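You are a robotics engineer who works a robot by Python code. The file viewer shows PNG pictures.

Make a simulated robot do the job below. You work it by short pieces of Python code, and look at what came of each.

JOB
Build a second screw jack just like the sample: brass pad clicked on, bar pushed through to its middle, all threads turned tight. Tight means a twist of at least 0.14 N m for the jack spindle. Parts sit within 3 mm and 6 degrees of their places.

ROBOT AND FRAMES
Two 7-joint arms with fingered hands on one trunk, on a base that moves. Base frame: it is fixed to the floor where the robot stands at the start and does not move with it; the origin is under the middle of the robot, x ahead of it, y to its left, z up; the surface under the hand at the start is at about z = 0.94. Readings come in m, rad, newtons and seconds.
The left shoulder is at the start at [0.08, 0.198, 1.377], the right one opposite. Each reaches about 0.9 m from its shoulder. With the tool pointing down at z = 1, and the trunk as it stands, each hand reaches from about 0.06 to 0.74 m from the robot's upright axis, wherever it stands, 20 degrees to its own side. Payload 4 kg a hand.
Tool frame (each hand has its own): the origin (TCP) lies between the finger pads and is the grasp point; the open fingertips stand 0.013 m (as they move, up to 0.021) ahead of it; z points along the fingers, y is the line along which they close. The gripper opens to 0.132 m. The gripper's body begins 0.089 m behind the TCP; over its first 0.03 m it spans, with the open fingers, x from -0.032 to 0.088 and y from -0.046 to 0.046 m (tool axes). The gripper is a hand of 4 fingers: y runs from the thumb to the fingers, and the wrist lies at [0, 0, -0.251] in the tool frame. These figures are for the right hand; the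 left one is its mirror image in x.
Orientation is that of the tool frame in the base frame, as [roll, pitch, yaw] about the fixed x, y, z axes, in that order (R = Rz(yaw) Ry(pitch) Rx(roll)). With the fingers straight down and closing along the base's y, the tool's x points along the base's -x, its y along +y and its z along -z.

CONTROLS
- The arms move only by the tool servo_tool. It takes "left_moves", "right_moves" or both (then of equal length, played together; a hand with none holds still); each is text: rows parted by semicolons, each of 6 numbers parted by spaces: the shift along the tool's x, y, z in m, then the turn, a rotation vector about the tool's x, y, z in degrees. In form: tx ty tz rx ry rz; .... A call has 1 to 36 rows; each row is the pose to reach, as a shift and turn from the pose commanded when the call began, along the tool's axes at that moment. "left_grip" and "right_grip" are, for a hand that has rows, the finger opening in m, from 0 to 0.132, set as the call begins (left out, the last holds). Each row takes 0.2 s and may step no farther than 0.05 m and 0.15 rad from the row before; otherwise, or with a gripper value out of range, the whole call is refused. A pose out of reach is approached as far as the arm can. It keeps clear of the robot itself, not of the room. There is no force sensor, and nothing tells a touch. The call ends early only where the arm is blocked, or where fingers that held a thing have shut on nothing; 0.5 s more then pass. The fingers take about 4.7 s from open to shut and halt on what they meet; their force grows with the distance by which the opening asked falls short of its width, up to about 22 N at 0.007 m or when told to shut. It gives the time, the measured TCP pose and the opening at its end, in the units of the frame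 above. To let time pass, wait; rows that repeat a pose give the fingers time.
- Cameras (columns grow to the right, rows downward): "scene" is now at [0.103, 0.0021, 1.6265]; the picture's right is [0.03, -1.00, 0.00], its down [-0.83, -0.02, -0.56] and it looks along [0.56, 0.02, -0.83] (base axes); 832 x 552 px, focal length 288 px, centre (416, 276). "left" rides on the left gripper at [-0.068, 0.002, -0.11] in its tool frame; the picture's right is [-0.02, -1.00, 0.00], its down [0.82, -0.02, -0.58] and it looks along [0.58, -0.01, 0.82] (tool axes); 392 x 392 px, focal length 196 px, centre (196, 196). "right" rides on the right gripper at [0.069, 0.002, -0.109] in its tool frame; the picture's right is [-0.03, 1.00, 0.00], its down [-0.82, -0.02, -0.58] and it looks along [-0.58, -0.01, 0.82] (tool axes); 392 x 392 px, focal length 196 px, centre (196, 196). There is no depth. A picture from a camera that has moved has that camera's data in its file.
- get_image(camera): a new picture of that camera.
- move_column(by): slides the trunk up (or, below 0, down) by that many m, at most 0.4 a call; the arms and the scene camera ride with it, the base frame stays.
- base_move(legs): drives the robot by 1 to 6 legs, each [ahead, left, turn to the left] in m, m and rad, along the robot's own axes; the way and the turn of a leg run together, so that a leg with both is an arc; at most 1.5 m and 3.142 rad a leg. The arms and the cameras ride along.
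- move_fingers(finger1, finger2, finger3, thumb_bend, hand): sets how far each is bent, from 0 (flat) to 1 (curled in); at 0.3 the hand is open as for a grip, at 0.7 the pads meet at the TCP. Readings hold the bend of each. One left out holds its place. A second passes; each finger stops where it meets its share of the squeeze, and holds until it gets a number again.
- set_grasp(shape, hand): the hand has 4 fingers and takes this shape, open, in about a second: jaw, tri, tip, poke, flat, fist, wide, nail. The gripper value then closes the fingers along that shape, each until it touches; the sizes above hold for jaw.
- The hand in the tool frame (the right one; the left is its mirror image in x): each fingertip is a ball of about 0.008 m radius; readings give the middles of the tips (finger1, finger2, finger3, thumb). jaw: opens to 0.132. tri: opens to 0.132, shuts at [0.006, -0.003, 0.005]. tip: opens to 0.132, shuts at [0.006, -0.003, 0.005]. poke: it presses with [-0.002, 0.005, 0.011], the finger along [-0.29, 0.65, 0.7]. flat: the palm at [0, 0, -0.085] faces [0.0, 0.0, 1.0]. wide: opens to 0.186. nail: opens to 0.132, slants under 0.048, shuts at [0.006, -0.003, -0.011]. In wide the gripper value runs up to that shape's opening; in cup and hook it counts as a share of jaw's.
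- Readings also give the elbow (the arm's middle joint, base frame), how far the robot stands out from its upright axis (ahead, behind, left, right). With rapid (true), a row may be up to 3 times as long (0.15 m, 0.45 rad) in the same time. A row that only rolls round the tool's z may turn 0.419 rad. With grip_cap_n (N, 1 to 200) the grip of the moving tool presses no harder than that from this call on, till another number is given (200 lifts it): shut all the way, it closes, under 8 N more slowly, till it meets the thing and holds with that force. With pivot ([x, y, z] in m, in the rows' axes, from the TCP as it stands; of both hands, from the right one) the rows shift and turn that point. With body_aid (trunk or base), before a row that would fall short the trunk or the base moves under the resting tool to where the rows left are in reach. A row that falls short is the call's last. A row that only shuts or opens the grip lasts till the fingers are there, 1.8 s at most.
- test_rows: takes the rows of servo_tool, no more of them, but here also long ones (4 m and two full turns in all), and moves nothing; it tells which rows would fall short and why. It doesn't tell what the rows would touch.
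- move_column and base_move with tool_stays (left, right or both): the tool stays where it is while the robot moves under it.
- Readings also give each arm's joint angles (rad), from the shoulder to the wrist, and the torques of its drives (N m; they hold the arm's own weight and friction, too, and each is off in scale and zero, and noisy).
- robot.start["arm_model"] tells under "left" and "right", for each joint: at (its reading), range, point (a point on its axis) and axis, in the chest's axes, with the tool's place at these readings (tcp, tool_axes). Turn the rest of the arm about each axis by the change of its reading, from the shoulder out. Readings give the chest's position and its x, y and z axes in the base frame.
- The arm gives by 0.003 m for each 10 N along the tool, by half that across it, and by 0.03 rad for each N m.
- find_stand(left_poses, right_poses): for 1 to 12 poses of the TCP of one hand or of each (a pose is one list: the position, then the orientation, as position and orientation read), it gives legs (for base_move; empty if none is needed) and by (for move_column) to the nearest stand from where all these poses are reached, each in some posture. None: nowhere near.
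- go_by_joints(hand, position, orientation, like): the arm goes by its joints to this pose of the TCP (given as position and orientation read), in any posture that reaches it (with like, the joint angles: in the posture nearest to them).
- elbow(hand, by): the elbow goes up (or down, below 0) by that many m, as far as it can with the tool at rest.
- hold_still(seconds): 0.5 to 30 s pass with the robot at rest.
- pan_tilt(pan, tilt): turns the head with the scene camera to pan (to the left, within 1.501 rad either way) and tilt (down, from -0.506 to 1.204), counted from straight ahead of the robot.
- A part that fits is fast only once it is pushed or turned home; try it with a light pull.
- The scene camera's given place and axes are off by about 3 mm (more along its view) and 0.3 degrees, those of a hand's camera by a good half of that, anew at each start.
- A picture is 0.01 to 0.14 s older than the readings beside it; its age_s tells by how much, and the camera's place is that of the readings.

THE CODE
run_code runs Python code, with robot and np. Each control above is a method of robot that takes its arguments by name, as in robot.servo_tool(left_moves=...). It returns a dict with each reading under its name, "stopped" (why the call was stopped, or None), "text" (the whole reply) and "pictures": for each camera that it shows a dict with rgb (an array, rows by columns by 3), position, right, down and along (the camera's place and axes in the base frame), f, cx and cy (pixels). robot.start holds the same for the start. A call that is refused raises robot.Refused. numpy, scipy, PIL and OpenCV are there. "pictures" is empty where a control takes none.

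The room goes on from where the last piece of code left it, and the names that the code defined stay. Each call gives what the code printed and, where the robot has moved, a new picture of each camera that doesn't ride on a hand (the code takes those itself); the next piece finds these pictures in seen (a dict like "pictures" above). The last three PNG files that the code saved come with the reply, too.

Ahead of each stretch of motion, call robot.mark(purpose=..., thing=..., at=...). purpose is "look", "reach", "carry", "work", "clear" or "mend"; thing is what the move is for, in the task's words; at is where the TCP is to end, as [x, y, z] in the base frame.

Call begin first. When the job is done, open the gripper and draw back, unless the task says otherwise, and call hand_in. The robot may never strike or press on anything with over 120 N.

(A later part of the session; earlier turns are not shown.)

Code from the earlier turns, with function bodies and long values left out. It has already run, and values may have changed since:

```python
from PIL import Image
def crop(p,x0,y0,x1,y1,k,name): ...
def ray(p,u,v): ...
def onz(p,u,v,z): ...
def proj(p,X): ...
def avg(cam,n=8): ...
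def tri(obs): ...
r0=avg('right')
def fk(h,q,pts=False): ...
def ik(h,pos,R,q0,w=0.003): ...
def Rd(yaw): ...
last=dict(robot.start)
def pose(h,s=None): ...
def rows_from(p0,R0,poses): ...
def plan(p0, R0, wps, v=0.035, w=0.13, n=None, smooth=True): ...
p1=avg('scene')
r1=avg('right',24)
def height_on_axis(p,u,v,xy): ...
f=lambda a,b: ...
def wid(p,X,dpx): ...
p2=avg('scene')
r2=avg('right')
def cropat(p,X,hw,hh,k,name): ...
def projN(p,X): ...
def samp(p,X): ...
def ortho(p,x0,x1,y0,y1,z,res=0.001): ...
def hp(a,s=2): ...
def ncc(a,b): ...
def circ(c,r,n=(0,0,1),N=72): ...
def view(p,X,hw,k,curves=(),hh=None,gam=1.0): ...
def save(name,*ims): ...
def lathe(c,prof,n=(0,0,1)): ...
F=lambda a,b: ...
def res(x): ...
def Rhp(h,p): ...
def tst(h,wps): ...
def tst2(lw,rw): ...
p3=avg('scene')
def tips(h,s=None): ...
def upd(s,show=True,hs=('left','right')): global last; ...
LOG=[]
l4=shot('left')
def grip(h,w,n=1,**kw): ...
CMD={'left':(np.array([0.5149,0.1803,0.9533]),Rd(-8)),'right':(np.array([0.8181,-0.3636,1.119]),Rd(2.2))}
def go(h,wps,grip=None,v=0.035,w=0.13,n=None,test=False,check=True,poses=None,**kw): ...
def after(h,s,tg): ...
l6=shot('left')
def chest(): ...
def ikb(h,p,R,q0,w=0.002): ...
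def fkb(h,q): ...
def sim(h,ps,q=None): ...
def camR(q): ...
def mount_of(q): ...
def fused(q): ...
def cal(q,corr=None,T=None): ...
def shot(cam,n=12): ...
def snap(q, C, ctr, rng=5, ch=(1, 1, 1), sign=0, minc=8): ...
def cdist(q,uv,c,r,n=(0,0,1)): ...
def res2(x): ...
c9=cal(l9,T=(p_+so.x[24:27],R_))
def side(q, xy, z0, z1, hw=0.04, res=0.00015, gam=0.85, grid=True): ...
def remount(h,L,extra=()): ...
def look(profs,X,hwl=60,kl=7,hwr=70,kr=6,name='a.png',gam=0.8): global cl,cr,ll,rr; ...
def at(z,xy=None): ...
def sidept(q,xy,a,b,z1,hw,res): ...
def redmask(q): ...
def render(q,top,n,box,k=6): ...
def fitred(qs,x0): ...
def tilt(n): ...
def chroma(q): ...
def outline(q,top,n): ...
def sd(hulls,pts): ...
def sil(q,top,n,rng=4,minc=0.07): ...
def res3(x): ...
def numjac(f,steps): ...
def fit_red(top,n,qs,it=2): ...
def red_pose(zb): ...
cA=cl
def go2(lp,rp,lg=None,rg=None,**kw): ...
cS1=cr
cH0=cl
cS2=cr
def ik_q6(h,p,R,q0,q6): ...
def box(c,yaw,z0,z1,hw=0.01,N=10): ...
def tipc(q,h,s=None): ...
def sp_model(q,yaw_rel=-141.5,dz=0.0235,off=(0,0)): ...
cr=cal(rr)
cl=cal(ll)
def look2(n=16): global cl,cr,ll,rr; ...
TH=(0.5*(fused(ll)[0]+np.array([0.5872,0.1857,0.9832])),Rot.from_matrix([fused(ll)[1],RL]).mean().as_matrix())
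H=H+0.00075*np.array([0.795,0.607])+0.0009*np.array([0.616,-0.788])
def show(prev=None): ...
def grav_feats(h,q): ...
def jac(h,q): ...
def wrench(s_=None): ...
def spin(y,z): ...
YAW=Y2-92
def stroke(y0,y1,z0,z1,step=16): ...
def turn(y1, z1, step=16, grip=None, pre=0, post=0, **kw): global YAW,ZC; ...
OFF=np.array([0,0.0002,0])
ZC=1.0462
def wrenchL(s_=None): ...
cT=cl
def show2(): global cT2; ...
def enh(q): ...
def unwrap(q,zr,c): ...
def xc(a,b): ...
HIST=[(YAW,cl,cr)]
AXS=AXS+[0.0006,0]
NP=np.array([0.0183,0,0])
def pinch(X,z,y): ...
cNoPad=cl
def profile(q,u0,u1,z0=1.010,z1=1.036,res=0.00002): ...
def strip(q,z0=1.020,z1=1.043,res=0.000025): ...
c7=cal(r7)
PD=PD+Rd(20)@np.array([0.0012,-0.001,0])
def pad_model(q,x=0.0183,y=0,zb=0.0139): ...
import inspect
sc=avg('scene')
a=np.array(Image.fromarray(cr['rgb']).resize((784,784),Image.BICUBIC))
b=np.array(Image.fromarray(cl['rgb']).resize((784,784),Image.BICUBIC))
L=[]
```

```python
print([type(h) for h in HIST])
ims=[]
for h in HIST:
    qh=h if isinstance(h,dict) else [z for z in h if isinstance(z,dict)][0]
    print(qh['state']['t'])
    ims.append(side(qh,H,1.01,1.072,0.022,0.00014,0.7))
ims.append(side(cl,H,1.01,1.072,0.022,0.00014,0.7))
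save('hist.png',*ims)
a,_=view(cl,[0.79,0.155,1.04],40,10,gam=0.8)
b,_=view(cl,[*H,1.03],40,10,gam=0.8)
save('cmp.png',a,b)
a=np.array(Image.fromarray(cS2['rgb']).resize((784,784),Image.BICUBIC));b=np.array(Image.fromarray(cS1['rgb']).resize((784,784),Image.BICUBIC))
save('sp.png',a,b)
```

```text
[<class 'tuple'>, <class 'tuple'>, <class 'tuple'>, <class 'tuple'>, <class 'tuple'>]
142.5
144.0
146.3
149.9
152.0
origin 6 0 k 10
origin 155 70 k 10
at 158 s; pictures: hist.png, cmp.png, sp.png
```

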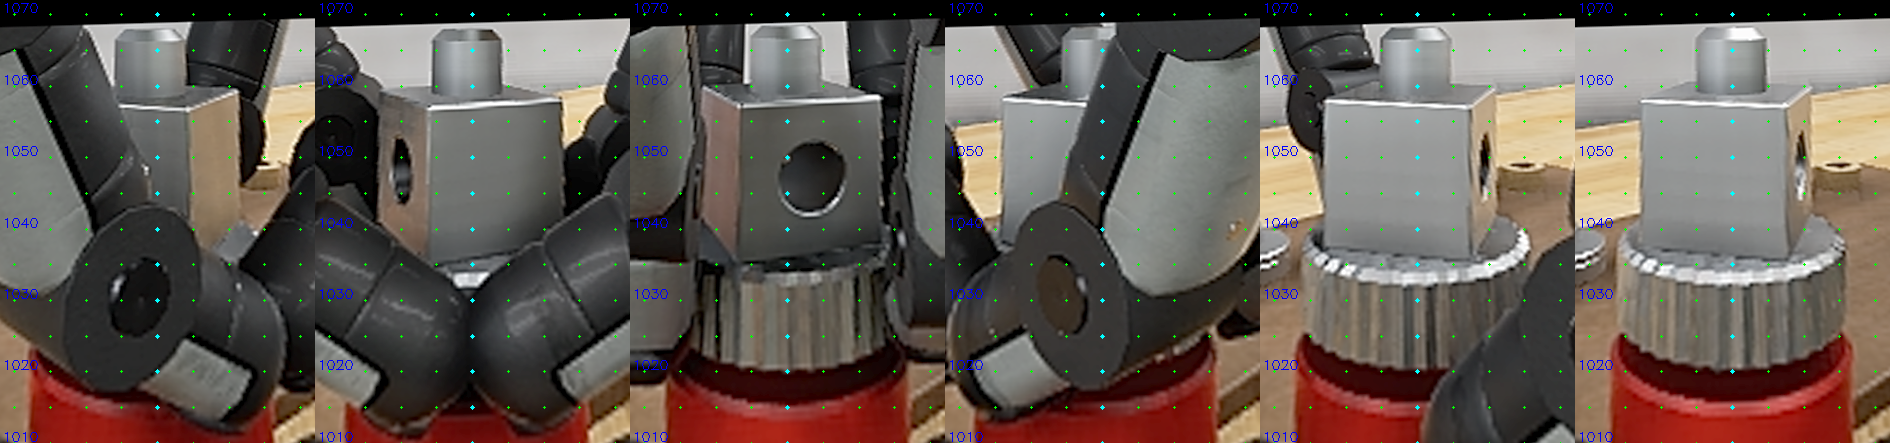

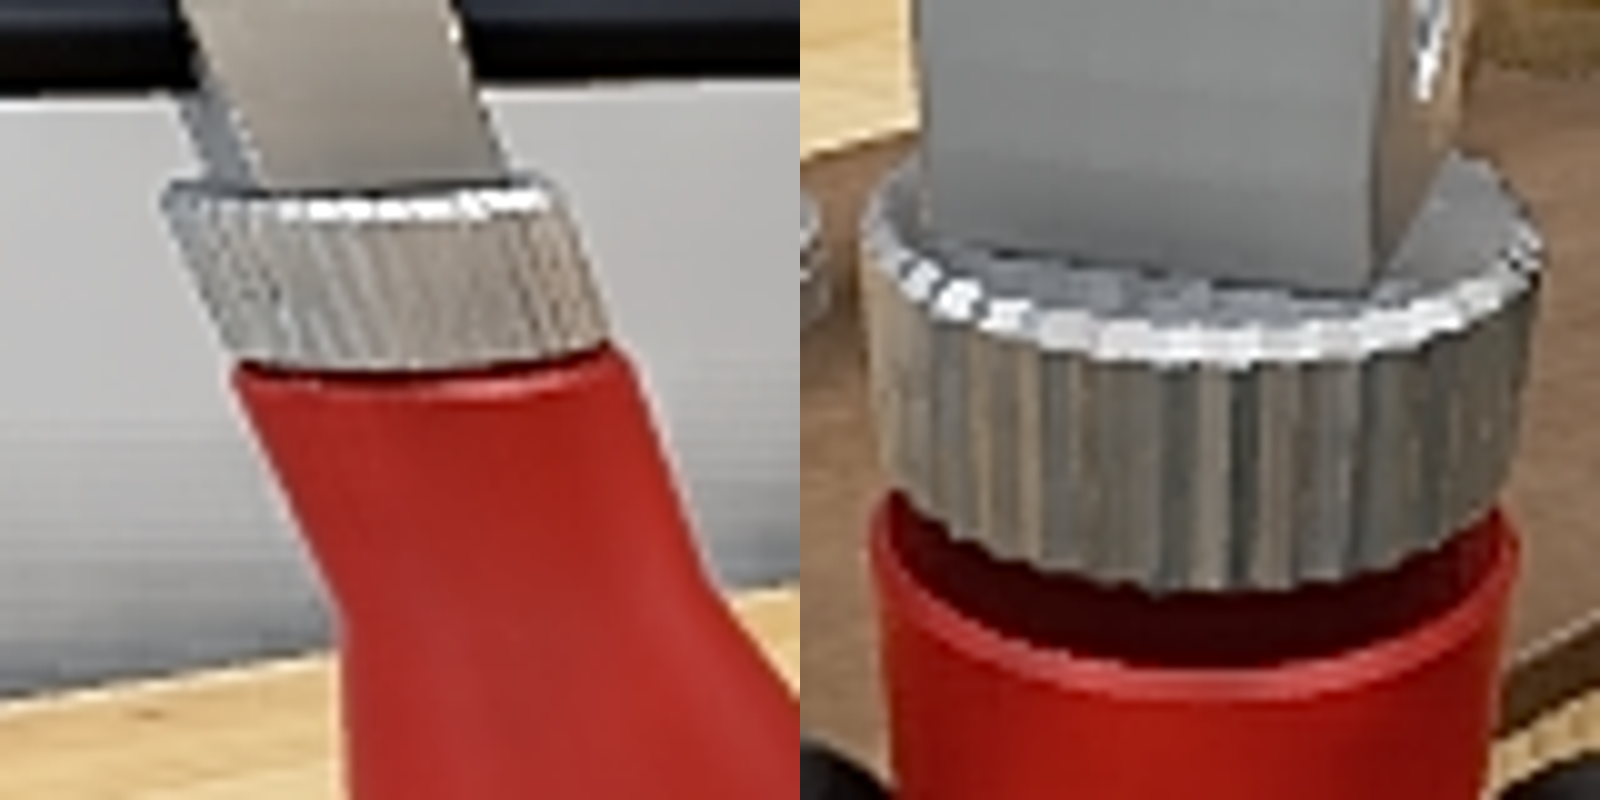

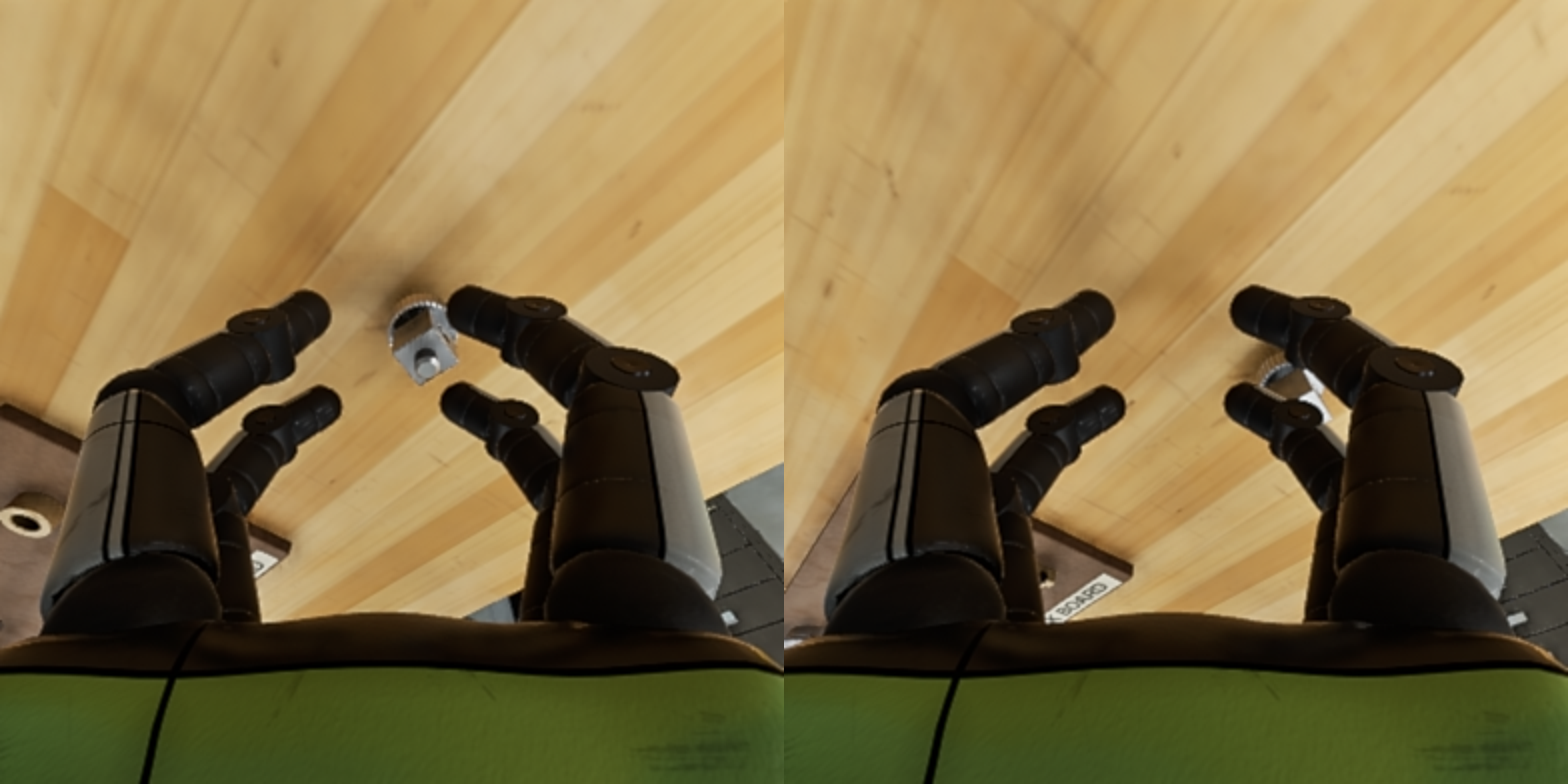

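```python
from scipy.ndimage import map_coordinates
def prof(q,c,r,azs,zs):
    out=[]
    for a in azs:
        P=np.c_[np.full_like(zs,c[0]+r*np.cos(a)),np.full_like(zs,c[1]+r*np.sin(a)),zs]
        uv=projN(q,P)-0.5
        out.append(np.array([map_coordinates(q['rgb'][...,k].astype(float),[uv[:,1],uv[:,0]],order=1) for k in range(3)]).T)
    return np.mean(out,0)
zs=np.arange(1.020,1.033,0.00005)
Q=[(132.4,cT)]+[([z for z in h if isinstance(z,dict)][0]['state']['t'],[z for z in h if isinstance(z,dict)][0]) for h in HIST]+[(155.7,cNoPad),(158.3,cl)]
for t_,qh in Q:
    a0=np.arctan2(qh['position'][1]-H[1],qh['position'][0]-H[0])
    pr=prof(qh,H,0.015,a0+np.radians(np.linspace(-25,5,13)),zs)
    g=pr[:,1]; r_=pr[:,0]
    i0=np.argmin(r_+g)
    up=i0+np.argmax(g[i0:]>(g[i0]+g[-40:].mean())/2); dn=i0-np.argmax(r_[i0::-1]>(r_[i0]+r_[:40].mean())/2)
    print(t_,'collar bottom %.5f rim %.5f gap %.2f'%(zs[up],zs[dn],1000*(zs[up]-zs[dn])),pr[i0].round())
# sample
for nm,qh in (('cl',cl),('cH0',cH0),('cNoPad',cNoPad),('c9',c9),('cA',cA)):
    S_=np.array([0.79,0.155])
    im=side(qh,S_,0.945,1.09,0.05,0.0002,0.8)
    globals()['im_'+nm]=im
save('smp.png',im_cl,im_c9,side(cal(l6),S_,0.945,1.09,0.05,0.0002,0.8),side(cal(l4),S_,0.945,1.09,0.05,0.0002,0.8))
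```

```text
132.4 collar bottom 1.02730 rim 1.02330 gap 4.00 [7. 0. 0.]
142.5 collar bottom 1.03295 rim 1.02400 gap 8.95 [12. 12. 12.]
144.0 collar bottom 1.02985 rim 1.02280 gap 7.05 [10.  8.  8.]
146.3 collar bottom 1.02830 rim 1.02410 gap 4.20 [21.  1.  0.]
149.9 collar bottom 1.02580 rim 1.02290 gap 2.90 [25.  5.  4.]
152.0 collar bottom 1.02850 rim 1.02455 gap 3.95 [22.  0.  0.]
155.7 collar bottom 1.02850 rim 1.02455 gap 3.95 [28.  1.  0.]
158.3 collar bottom 1.02850 rim 1.02455 gap 3.95 [26.  1.  1.]
at 158 s; pictures: smp.png
```

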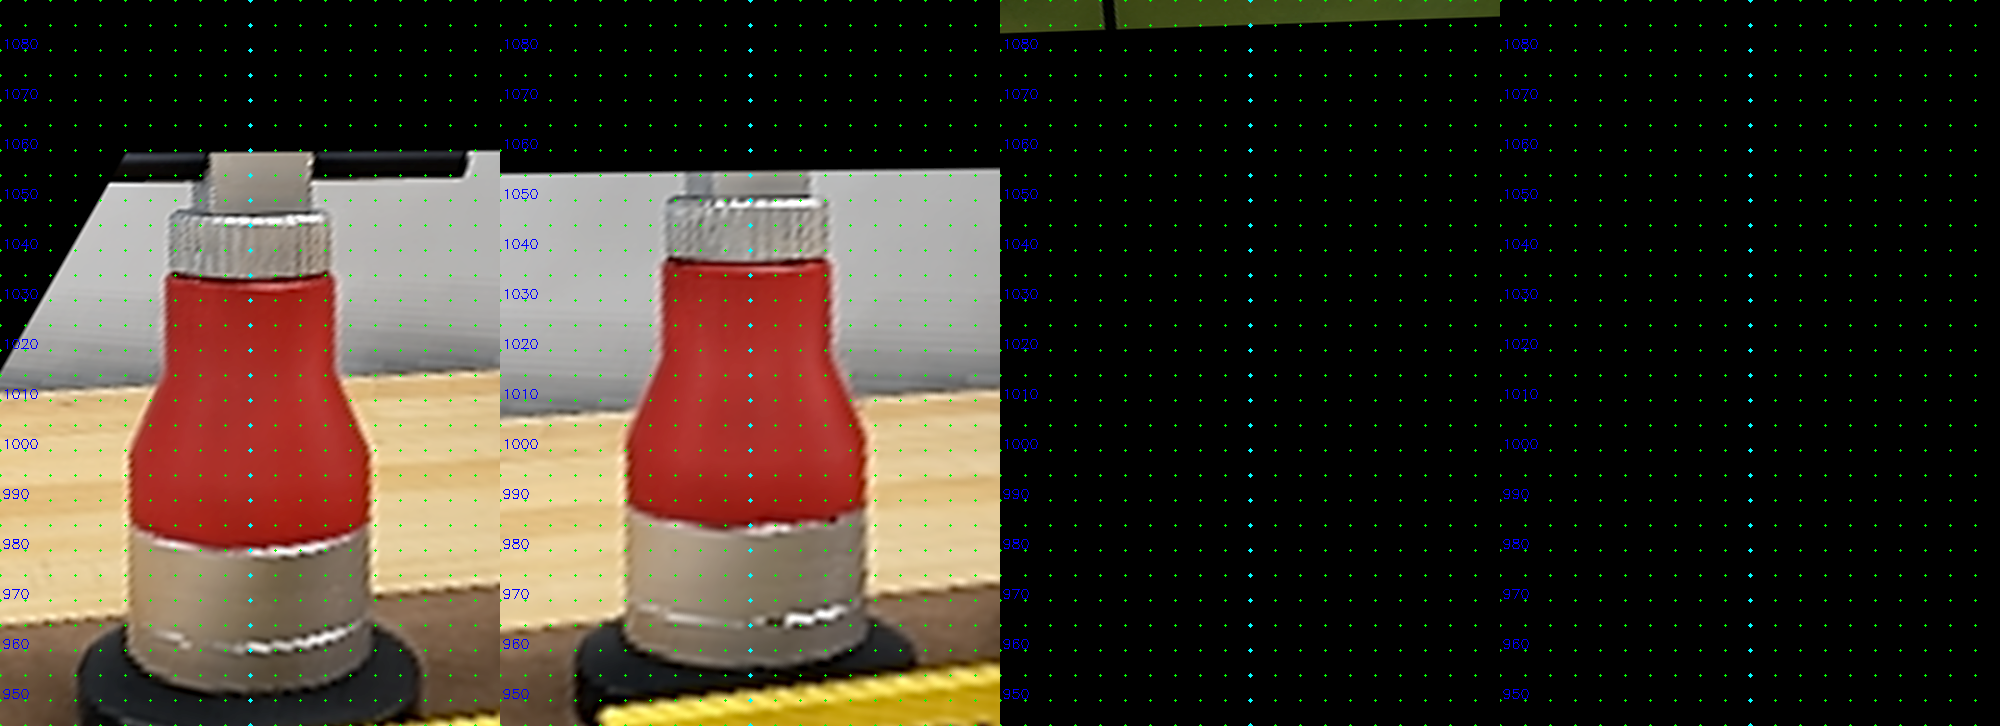

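```python
a=np.array(Image.fromarray((255*(c7['rgb'][110:260,120:270]/255.)**0.6).astype(np.uint8)).resize((900,900),Image.BICUBIC))
lb=shot('left',40); clb=cal(lb,T=TH)
b,_=view(clb,[*H,1.025],45,10,gam=0.45)
save('bore.png',a,b)
ims=[]
for qh in (r0,r1,r2,p1,p2,p3):
    try:
        im=side(qh,[0.607,-0.40],0.93,1.01,0.03,0.0002,0.8,grid=False); ims.append(im)
    except Exception as e: print(e)
save('spin.png',*ims)
import glob,os
print(sorted([(round(os.path.getmtime(f)),f) for f in glob.glob('*.png')]))
```

```text
origin 149 75 k 10
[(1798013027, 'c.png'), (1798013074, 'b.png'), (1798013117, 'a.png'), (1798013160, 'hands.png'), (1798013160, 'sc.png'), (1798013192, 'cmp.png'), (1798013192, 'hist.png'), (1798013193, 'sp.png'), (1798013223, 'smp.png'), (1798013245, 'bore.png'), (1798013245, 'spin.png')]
at 158 s; pictures: bore.png, spin.png
```

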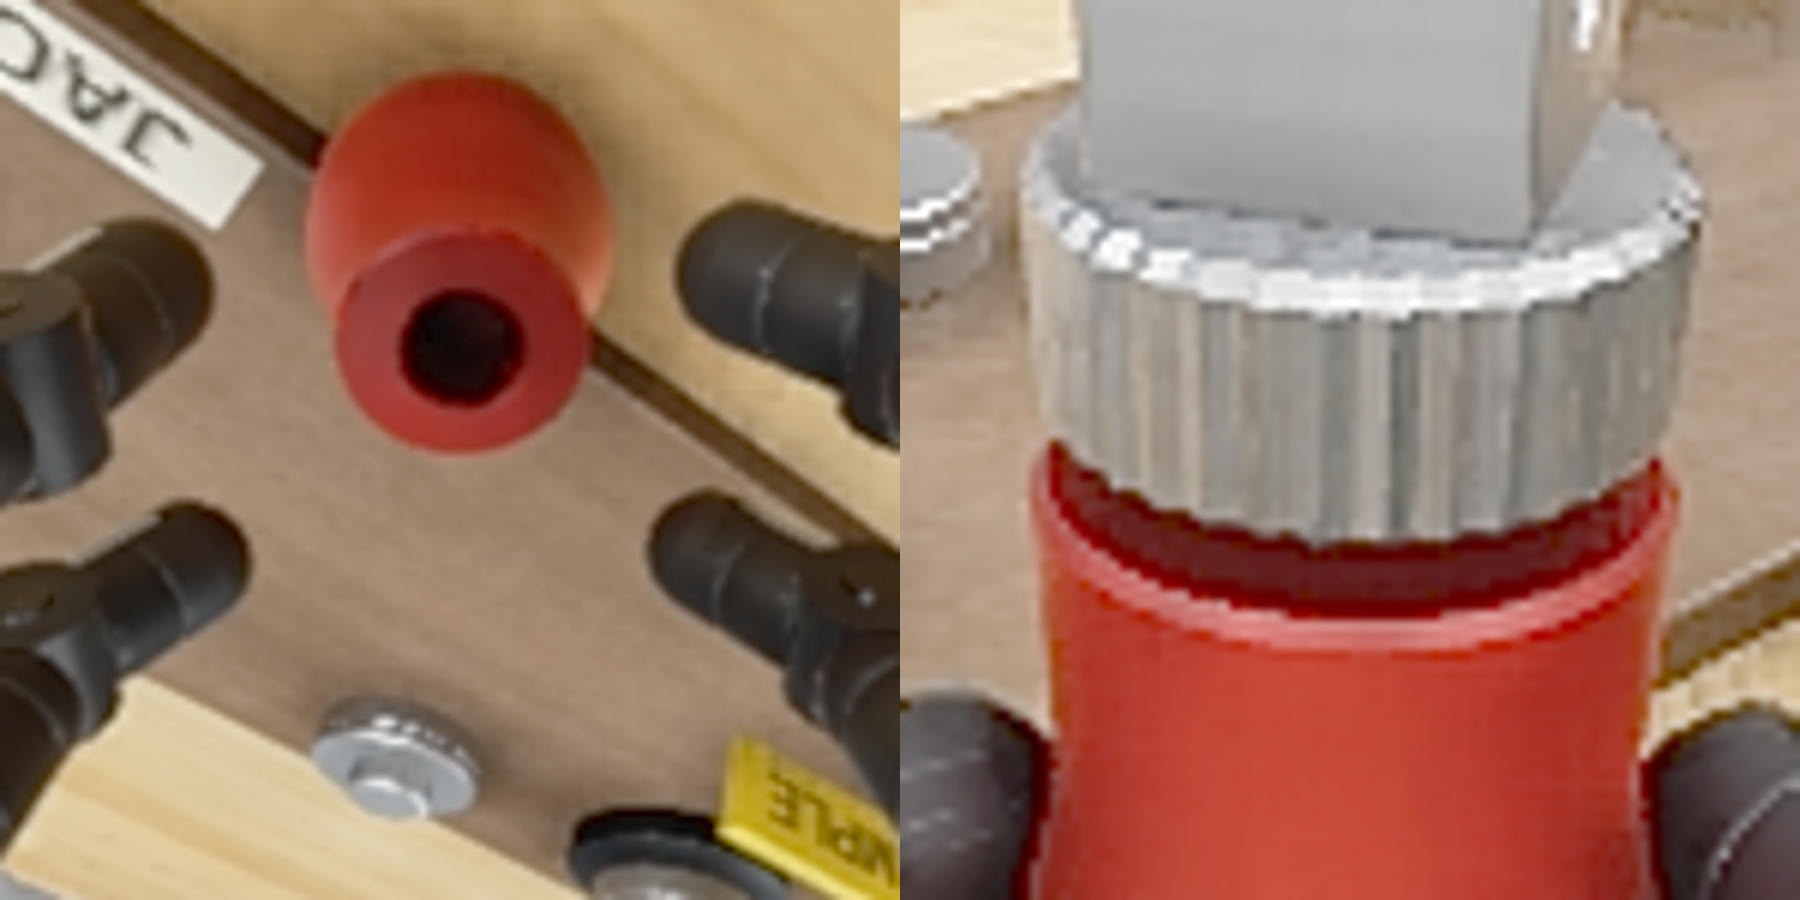

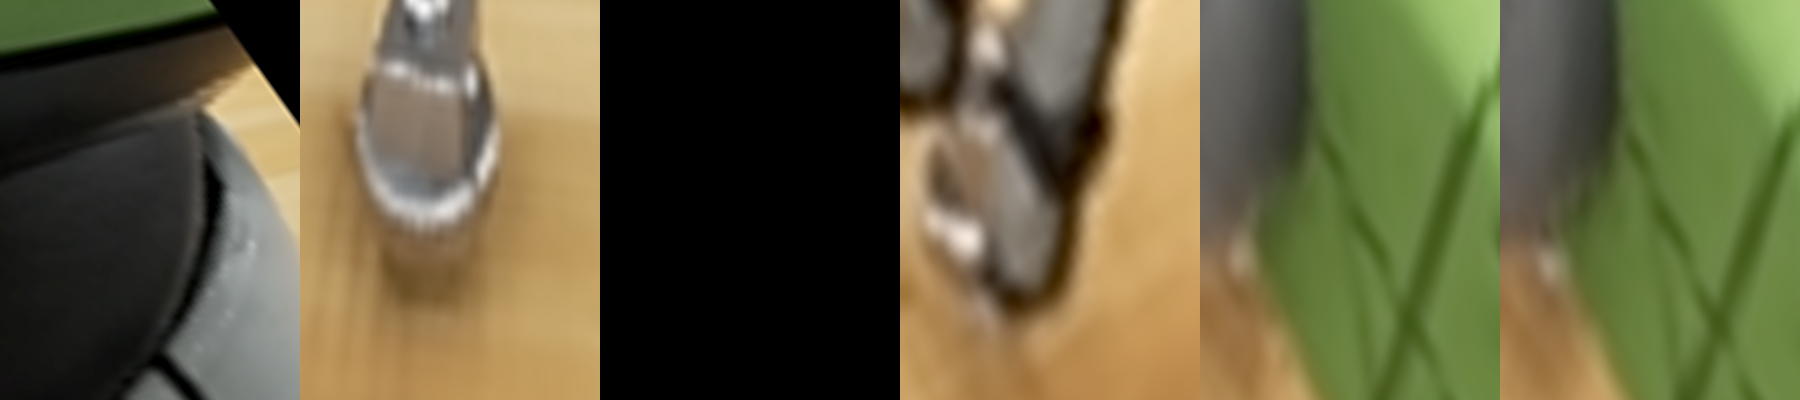

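```python
p0,R0=CMD['right']
tg=pinch(AXS,1.089,-40)
robot.mark(purpose='carry',thing='brass pad',at=pinch(AXS,1.074,-40)[0].tolist())
PDx=(p0+R0@NP)[:2]
wps=[pinch(PDx,0.985,20),pinch(PDx+0.25*(AXS-PDx),1.075,2),pinch(PDx+0.7*(AXS-PDx),1.105,-25),pinch(AXS,1.100,-40),tg]
go('right',wps,v=0.025,w=0.11)
look2()
a,fa=view(cr,[*AXS,1.065],50,8,pad_model(cr)+[circ([*H,1.068],0.005)]+box(H,20,1.04,1.06)[1:])
b,fb=view(cl,[*H,1.06],50,8)
save('a.png',a,b)
print(wrench())
```

```text
t 161.6 stopped None chest [0.1678, -0.086, 1.4266]
right [0.6061, 0.1715, 1.0877] [-3.139, 0.004, 2.443] w 0.0215 q [-0.756, 0.567, 0.499, 0.969, 1.93, 2.765, 1.997] tau [-0.16, 13.38, 15.32, 6.39, 0.1, -0.09, -0.03]
right meas-cmd mm/deg [ 2.16  1.27 -1.3  -0.26 -0.08 -0.03]
origin 143 96 k 8
origin 147 0 k 8
[ 0.84  1.29 -0.52  0.06 -0.01  0.03]
at 162 s; pictures: scene, a.png
```

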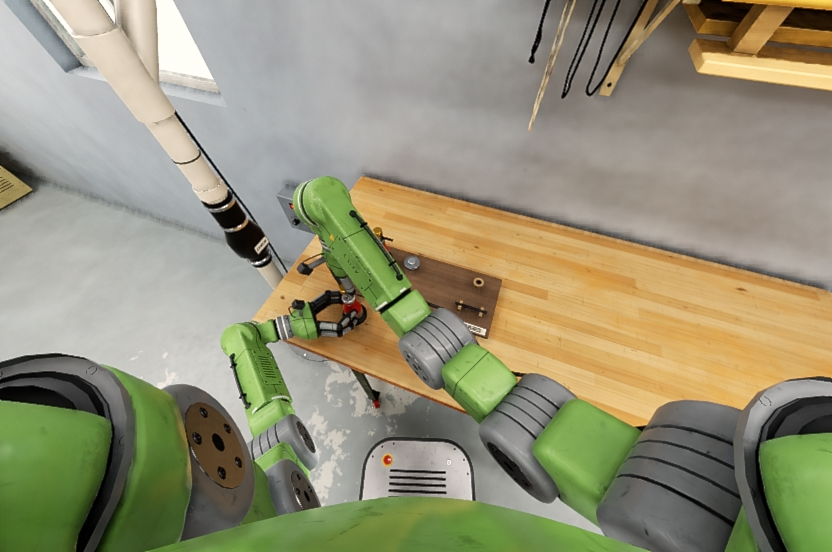

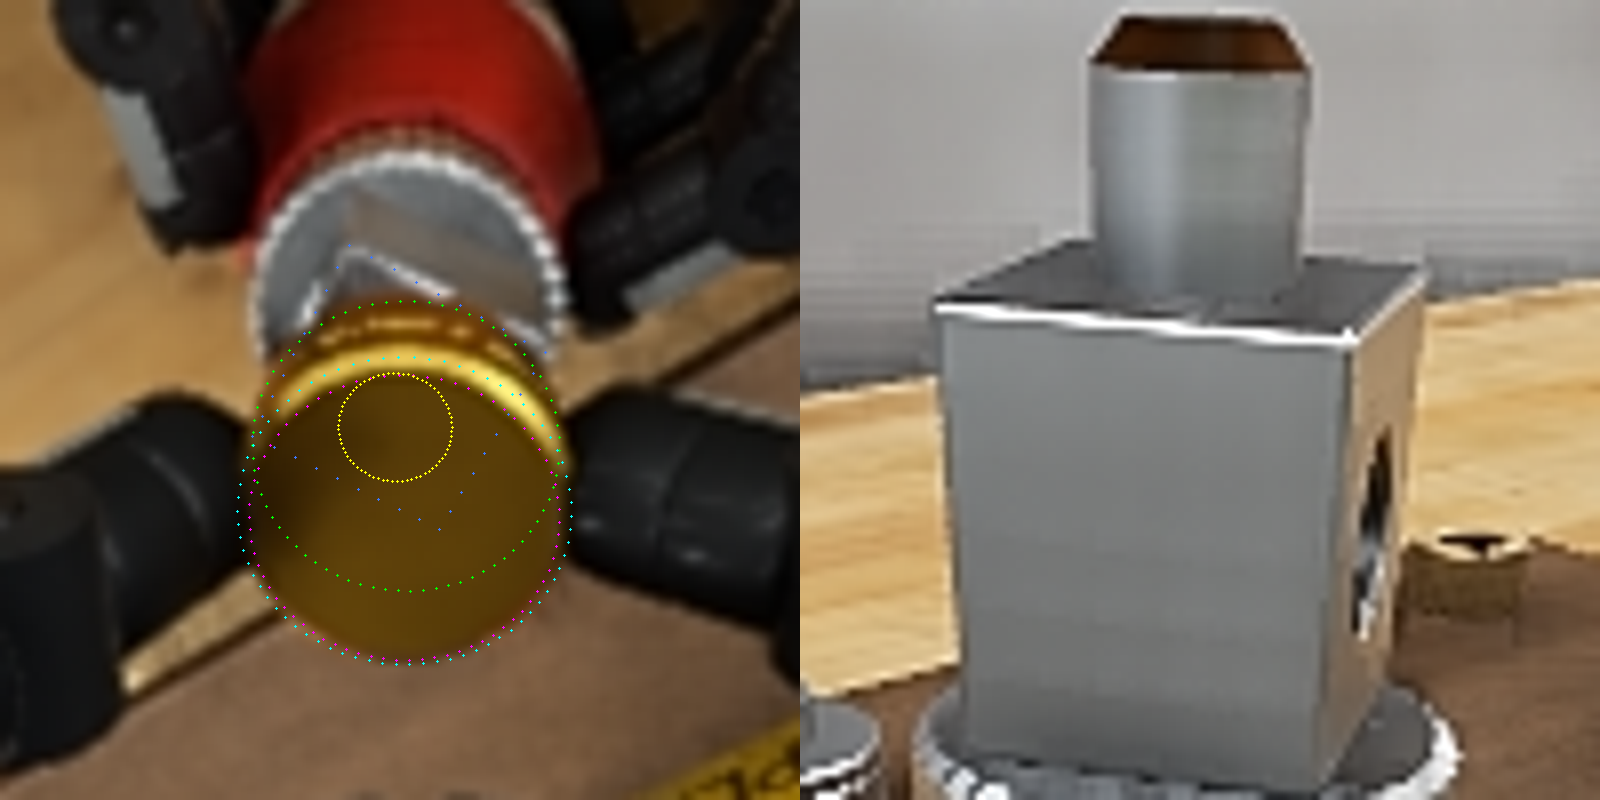

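```python
from scipy.optimize import least_squares
pts=[(258,300),(272,245),(300,203),(345,172),(410,158),(460,168),(505,195),(540,240),(558,300)]
def fitc(f,pts,z):
    P=np.array([onz(*f(*p_),z) for p_ in pts])[:,:2]
    r=least_squares(lambda x:np.linalg.norm(P-x[:2],axis=1)-x[2],[*P.mean(0),0.015]); return r.x
for z in (1.037,1.0395,1.042): print(z,fitc(fa,pts,z))
p,R=cr['tcp']; print('pad axis',p+R@[0.0183,0,0.0139])
print('pad top fit',fitc(fa,[(243,520),(262,590),(320,645),(405,665),(490,645),(550,590),(570,510)],(p+R@[0.0183,0,0.001])[2]))
for z in (1.0575,1.06):
    A_=onz(*fa(348,255),z);B_=onz(*fa(545,340),z);C_=onz(*fa(305,330),z)
    d=B_-A_; d/=np.linalg.norm(d); n=np.array([d[1],-d[0],0]); n*=np.sign(n@(C_-A_))
    print(z,A_,B_,np.degrees(np.arctan2(d[1],d[0])),A_+0.0098*(d+n))
print(cr['position'],H)
```

```text
1.037 [0.59084819 0.18152249 0.01561717]
1.0395 [0.59025069 0.18208773 0.0153771 ]
1.042 [0.58965318 0.18265297 0.01513704]
pad axis [0.59063916 0.18196097 1.07424912]
pad top fit [0.59098633 0.18178593 0.01283248]
1.0575 [0.57833688 0.18580729 1.0575    ] [0.59596974 0.19412679 1.0575    ] 25.258790602449505 [0.59138163 0.181126   1.0575    ]
1.06 [0.57787326 0.18637869 1.06      ] [0.59519598 0.19455186 1.06      ] 25.25879060244941 [0.59091801 0.1816974  1.06      ]
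[0.55197813 0.21829369 1.19963516] [0.59015065 0.18104605]
at 162 s; pictures: none, as the robot has not moved
```

```python
AXP=AXS+np.array([0.0003,0.0003])
go('right',[pinch(AXP,1.0765,-40)],n=3)
print(wrench(),last['right_fingertips'])
look2()
def padview():
    a,fa=view(cr,[*AXS,1.065],50,8,pad_model(cr))
    b=side(cl,H,1.005,1.072,0.03,0.000085,0.8)
    save('a.png',a,b); return fa
fa=padview()
```

```text
t 162.7 stopped None chest [0.1677, -0.0856, 1.4309]
right [0.6057, 0.1696, 1.0761] [-3.142, 0.003, 2.443] w 0.0215 q [-0.756, 0.564, 0.461, 0.984, 2.002, 2.686, 2.066] tau [-0.93, 13.23, 13.74, 5.84, 0.16, 0.04, 0.06]
right meas-cmd mm/deg [ 1.46 -0.93 -0.4  -0.09 -0.15 -0.03]
[ 0.47  2.49 -2.58 -0.03 -0.05 -0.07] [[0.0186, 0.0182, 0.0034], [-0.0175, 0.0048, -0.0003], [-0.0177, -0.0052, 0.0005], [0.0188, -0.0185, 0.0034]]
origin 142 102 k 8
at 163 s; pictures: scene, a.png
```

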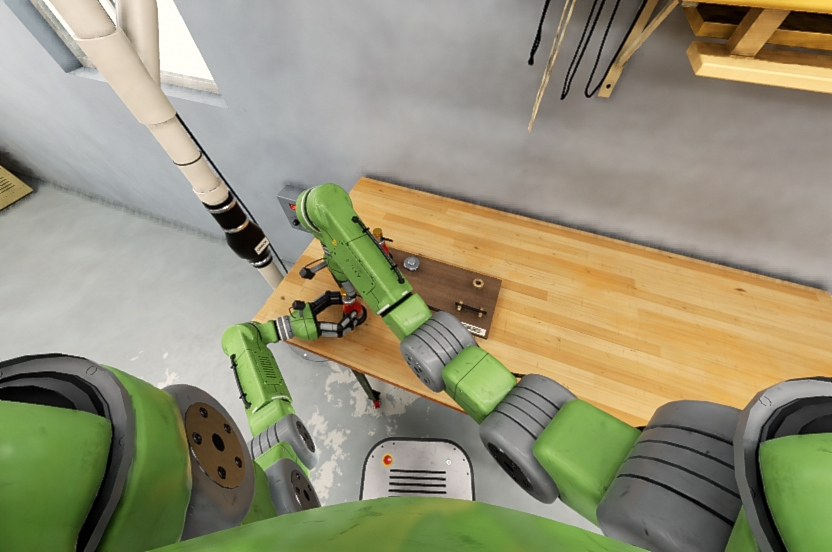

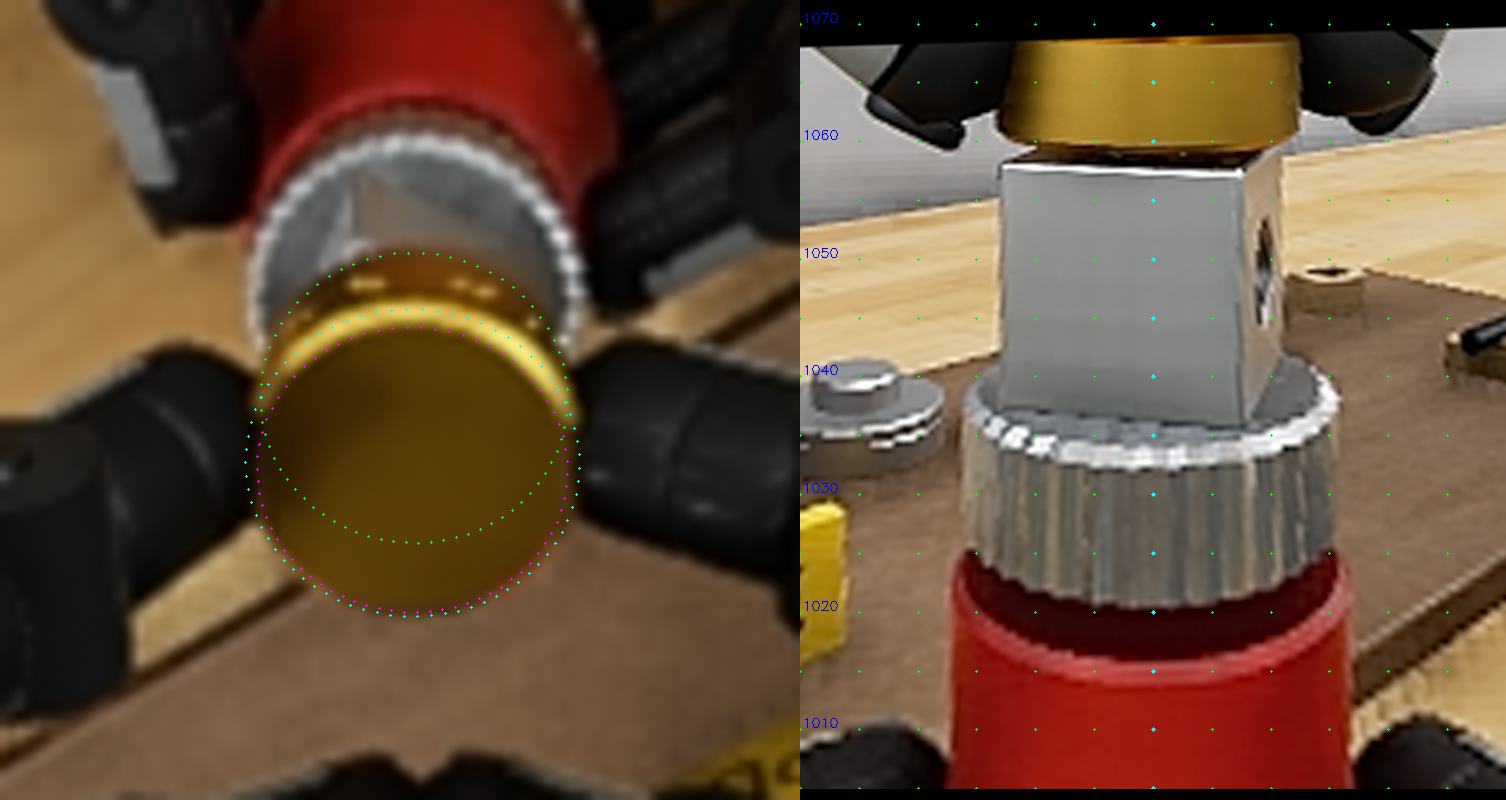

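```python
robot.mark(purpose='work',thing='brass pad',at=pinch(AXP,1.070,-40)[0].tolist())
cP0=cl
go('right',[pinch(AXP,1.0695,-40)],n=3)
print(wrench(),last['right_fingertips'])
look2(); fa=padview(); cP1=cl
```

```text
t 163.8 stopped None chest [0.1669, -0.0873, 1.4305]
right [0.6064, 0.1696, 1.0735] [3.139, -0.001, 2.443] w 0.0218 q [-0.754, 0.569, 0.44, 0.997, 2.025, 2.665, 2.084] tau [-0.74, 10.66, 9.92, 4.45, 0.18, -0.18, 0.08]
right meas-cmd mm/deg [ 2.16 -0.93  4.    0.15 -0.05 -0.03]
[ 2.16  4.73 -9.91 -0.   -0.02 -0.1 ] [[0.0181, 0.0172, 0.0045], [-0.0175, 0.0048, -0.0003], [-0.0177, -0.0052, 0.0005], [0.0188, -0.0185, 0.0034]]
origin 142 105 k 8
at 164 s; pictures: scene, a.png
```

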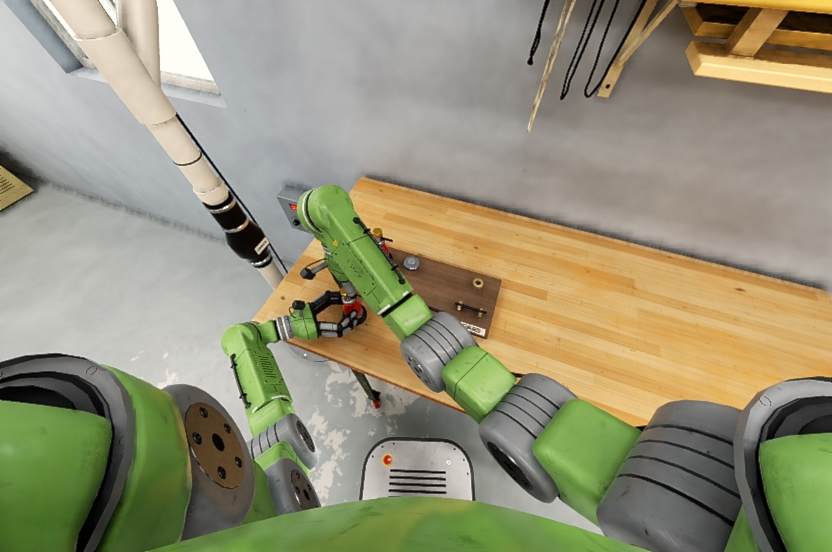

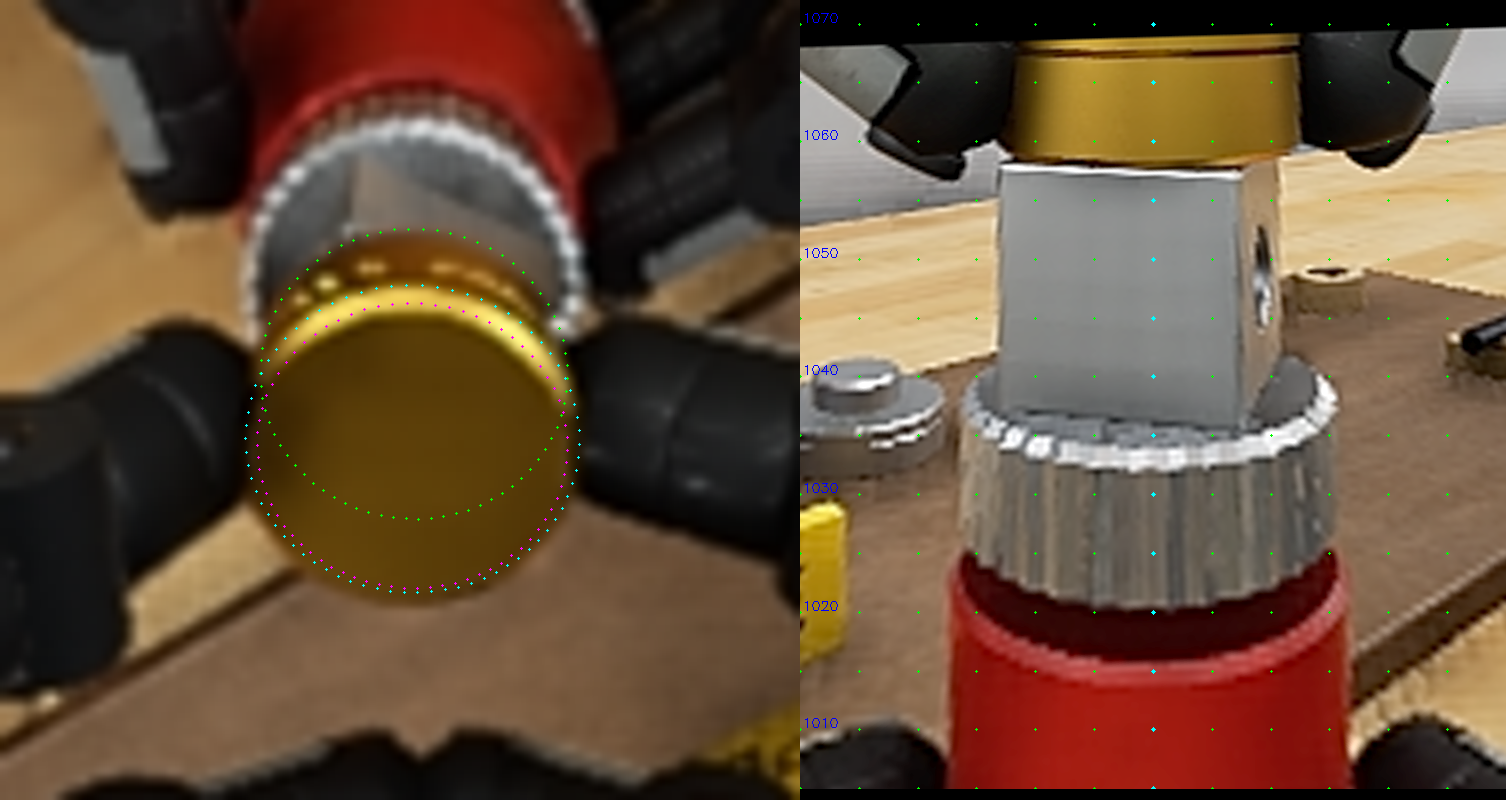

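```python
AXP=AXS+np.array([-0.0002,-0.0004])
robot.mark(purpose='work',thing='brass pad',at=pinch(AXP,1.077,-40)[0].tolist())
go('right',[pinch(AXP,1.077,-40)],n=3)
print(wrench(),wrenchL(),last['right_fingertips'])
look2(); cP2=cl
save('a.png',*[side(x,H,1.005,1.072,0.022,0.000085,0.8) for x in (cP0,cP1,cP2)])
```

```text
t 164.9 stopped None chest [0.1675, -0.0859, 1.4294]
right [0.6051, 0.1699, 1.0748] [-3.14, 0.004, 2.443] w 0.0216 q [-0.756, 0.564, 0.461, 0.984, 2.0, 2.688, 2.065] tau [-0.76, 14.14, 15.99, 7.03, 0.05, 0.13, 0.04]
right meas-cmd mm/deg [ 1.36  0.07 -2.2  -0.22 -0.12 -0.03]
[-0.8  -0.04  2.24 -0.   -0.09 -0.04] [-1.86 -2.2  -4.84  0.5   0.17  0.8 ] [[0.0184, 0.0185, 0.0037], [-0.0175, 0.0048, -0.0003], [-0.0177, -0.0052, 0.0005], [0.0188, -0.0185, 0.0034]]
at 165 s; pictures: scene, a.png
```

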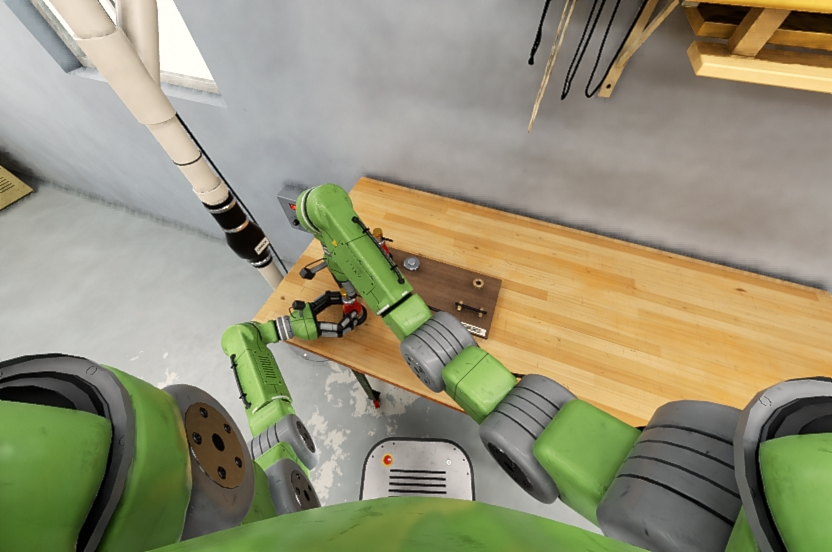

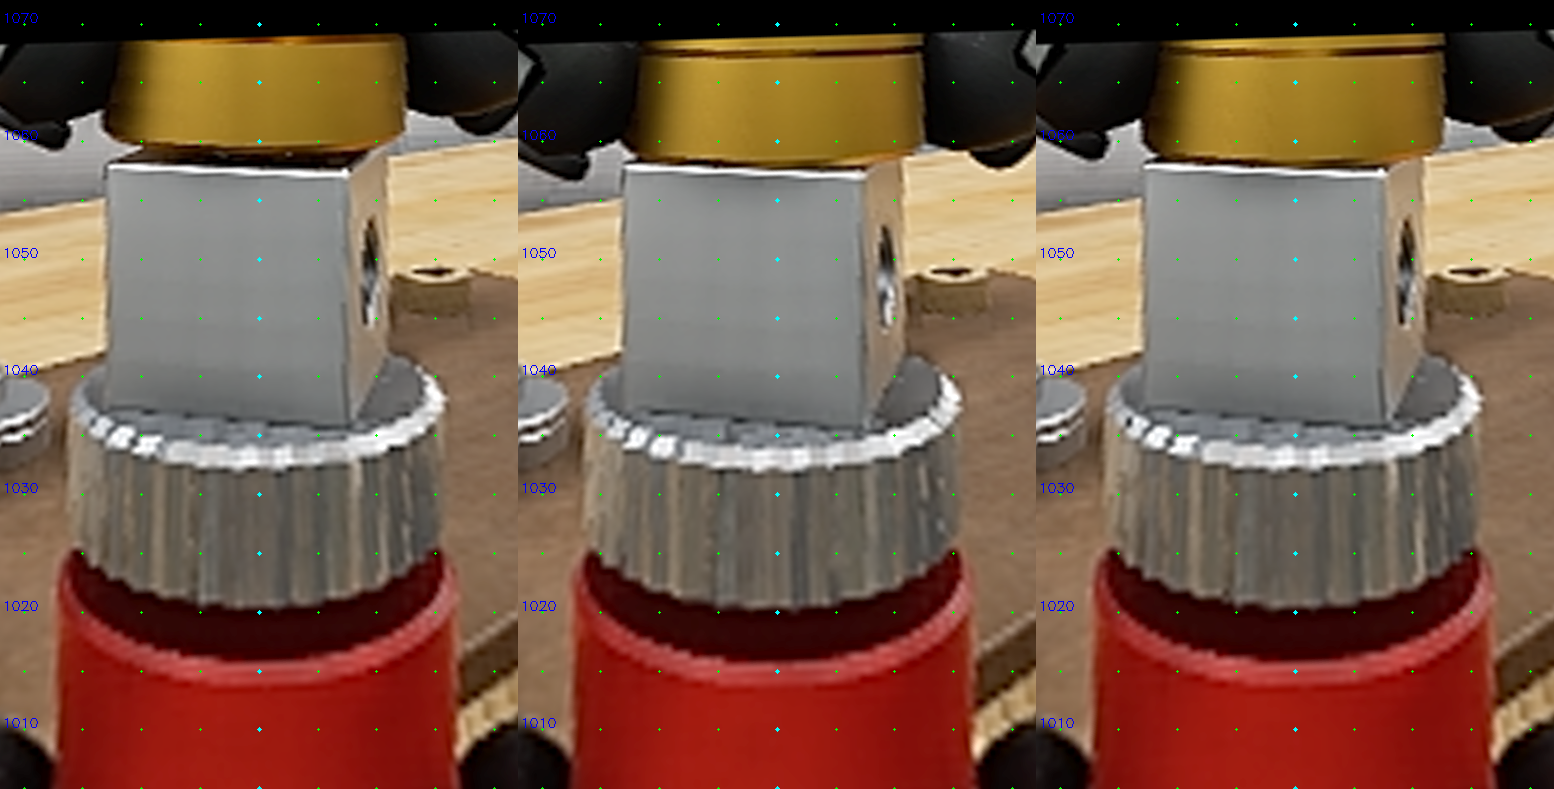

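```python
go('right',[pinch(AXP,1.0792,-40)],n=2)
print(wrench(),wrenchL(),last['right_fingertips'])
look2(); cP3=cl
save('a.png',*[side(x,H,1.005,1.072,0.022,0.000085,0.8) for x in (cP1,cP2,cP3)])
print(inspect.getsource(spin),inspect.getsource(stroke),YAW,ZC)
```

```text
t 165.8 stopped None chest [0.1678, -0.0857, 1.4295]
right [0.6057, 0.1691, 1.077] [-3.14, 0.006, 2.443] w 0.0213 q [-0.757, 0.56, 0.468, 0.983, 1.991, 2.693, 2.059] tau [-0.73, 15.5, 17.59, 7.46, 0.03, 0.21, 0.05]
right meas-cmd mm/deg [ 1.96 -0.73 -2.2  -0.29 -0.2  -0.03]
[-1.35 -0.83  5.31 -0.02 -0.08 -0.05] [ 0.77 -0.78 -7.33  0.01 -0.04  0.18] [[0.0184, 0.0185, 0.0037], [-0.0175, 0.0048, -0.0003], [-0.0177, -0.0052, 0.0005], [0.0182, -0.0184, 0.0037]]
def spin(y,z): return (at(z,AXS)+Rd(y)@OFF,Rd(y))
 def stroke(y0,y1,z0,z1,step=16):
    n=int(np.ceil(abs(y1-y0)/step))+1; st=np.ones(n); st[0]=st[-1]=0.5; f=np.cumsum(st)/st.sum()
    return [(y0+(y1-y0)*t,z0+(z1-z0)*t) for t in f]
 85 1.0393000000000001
at 166 s; pictures: scene, a.png
```

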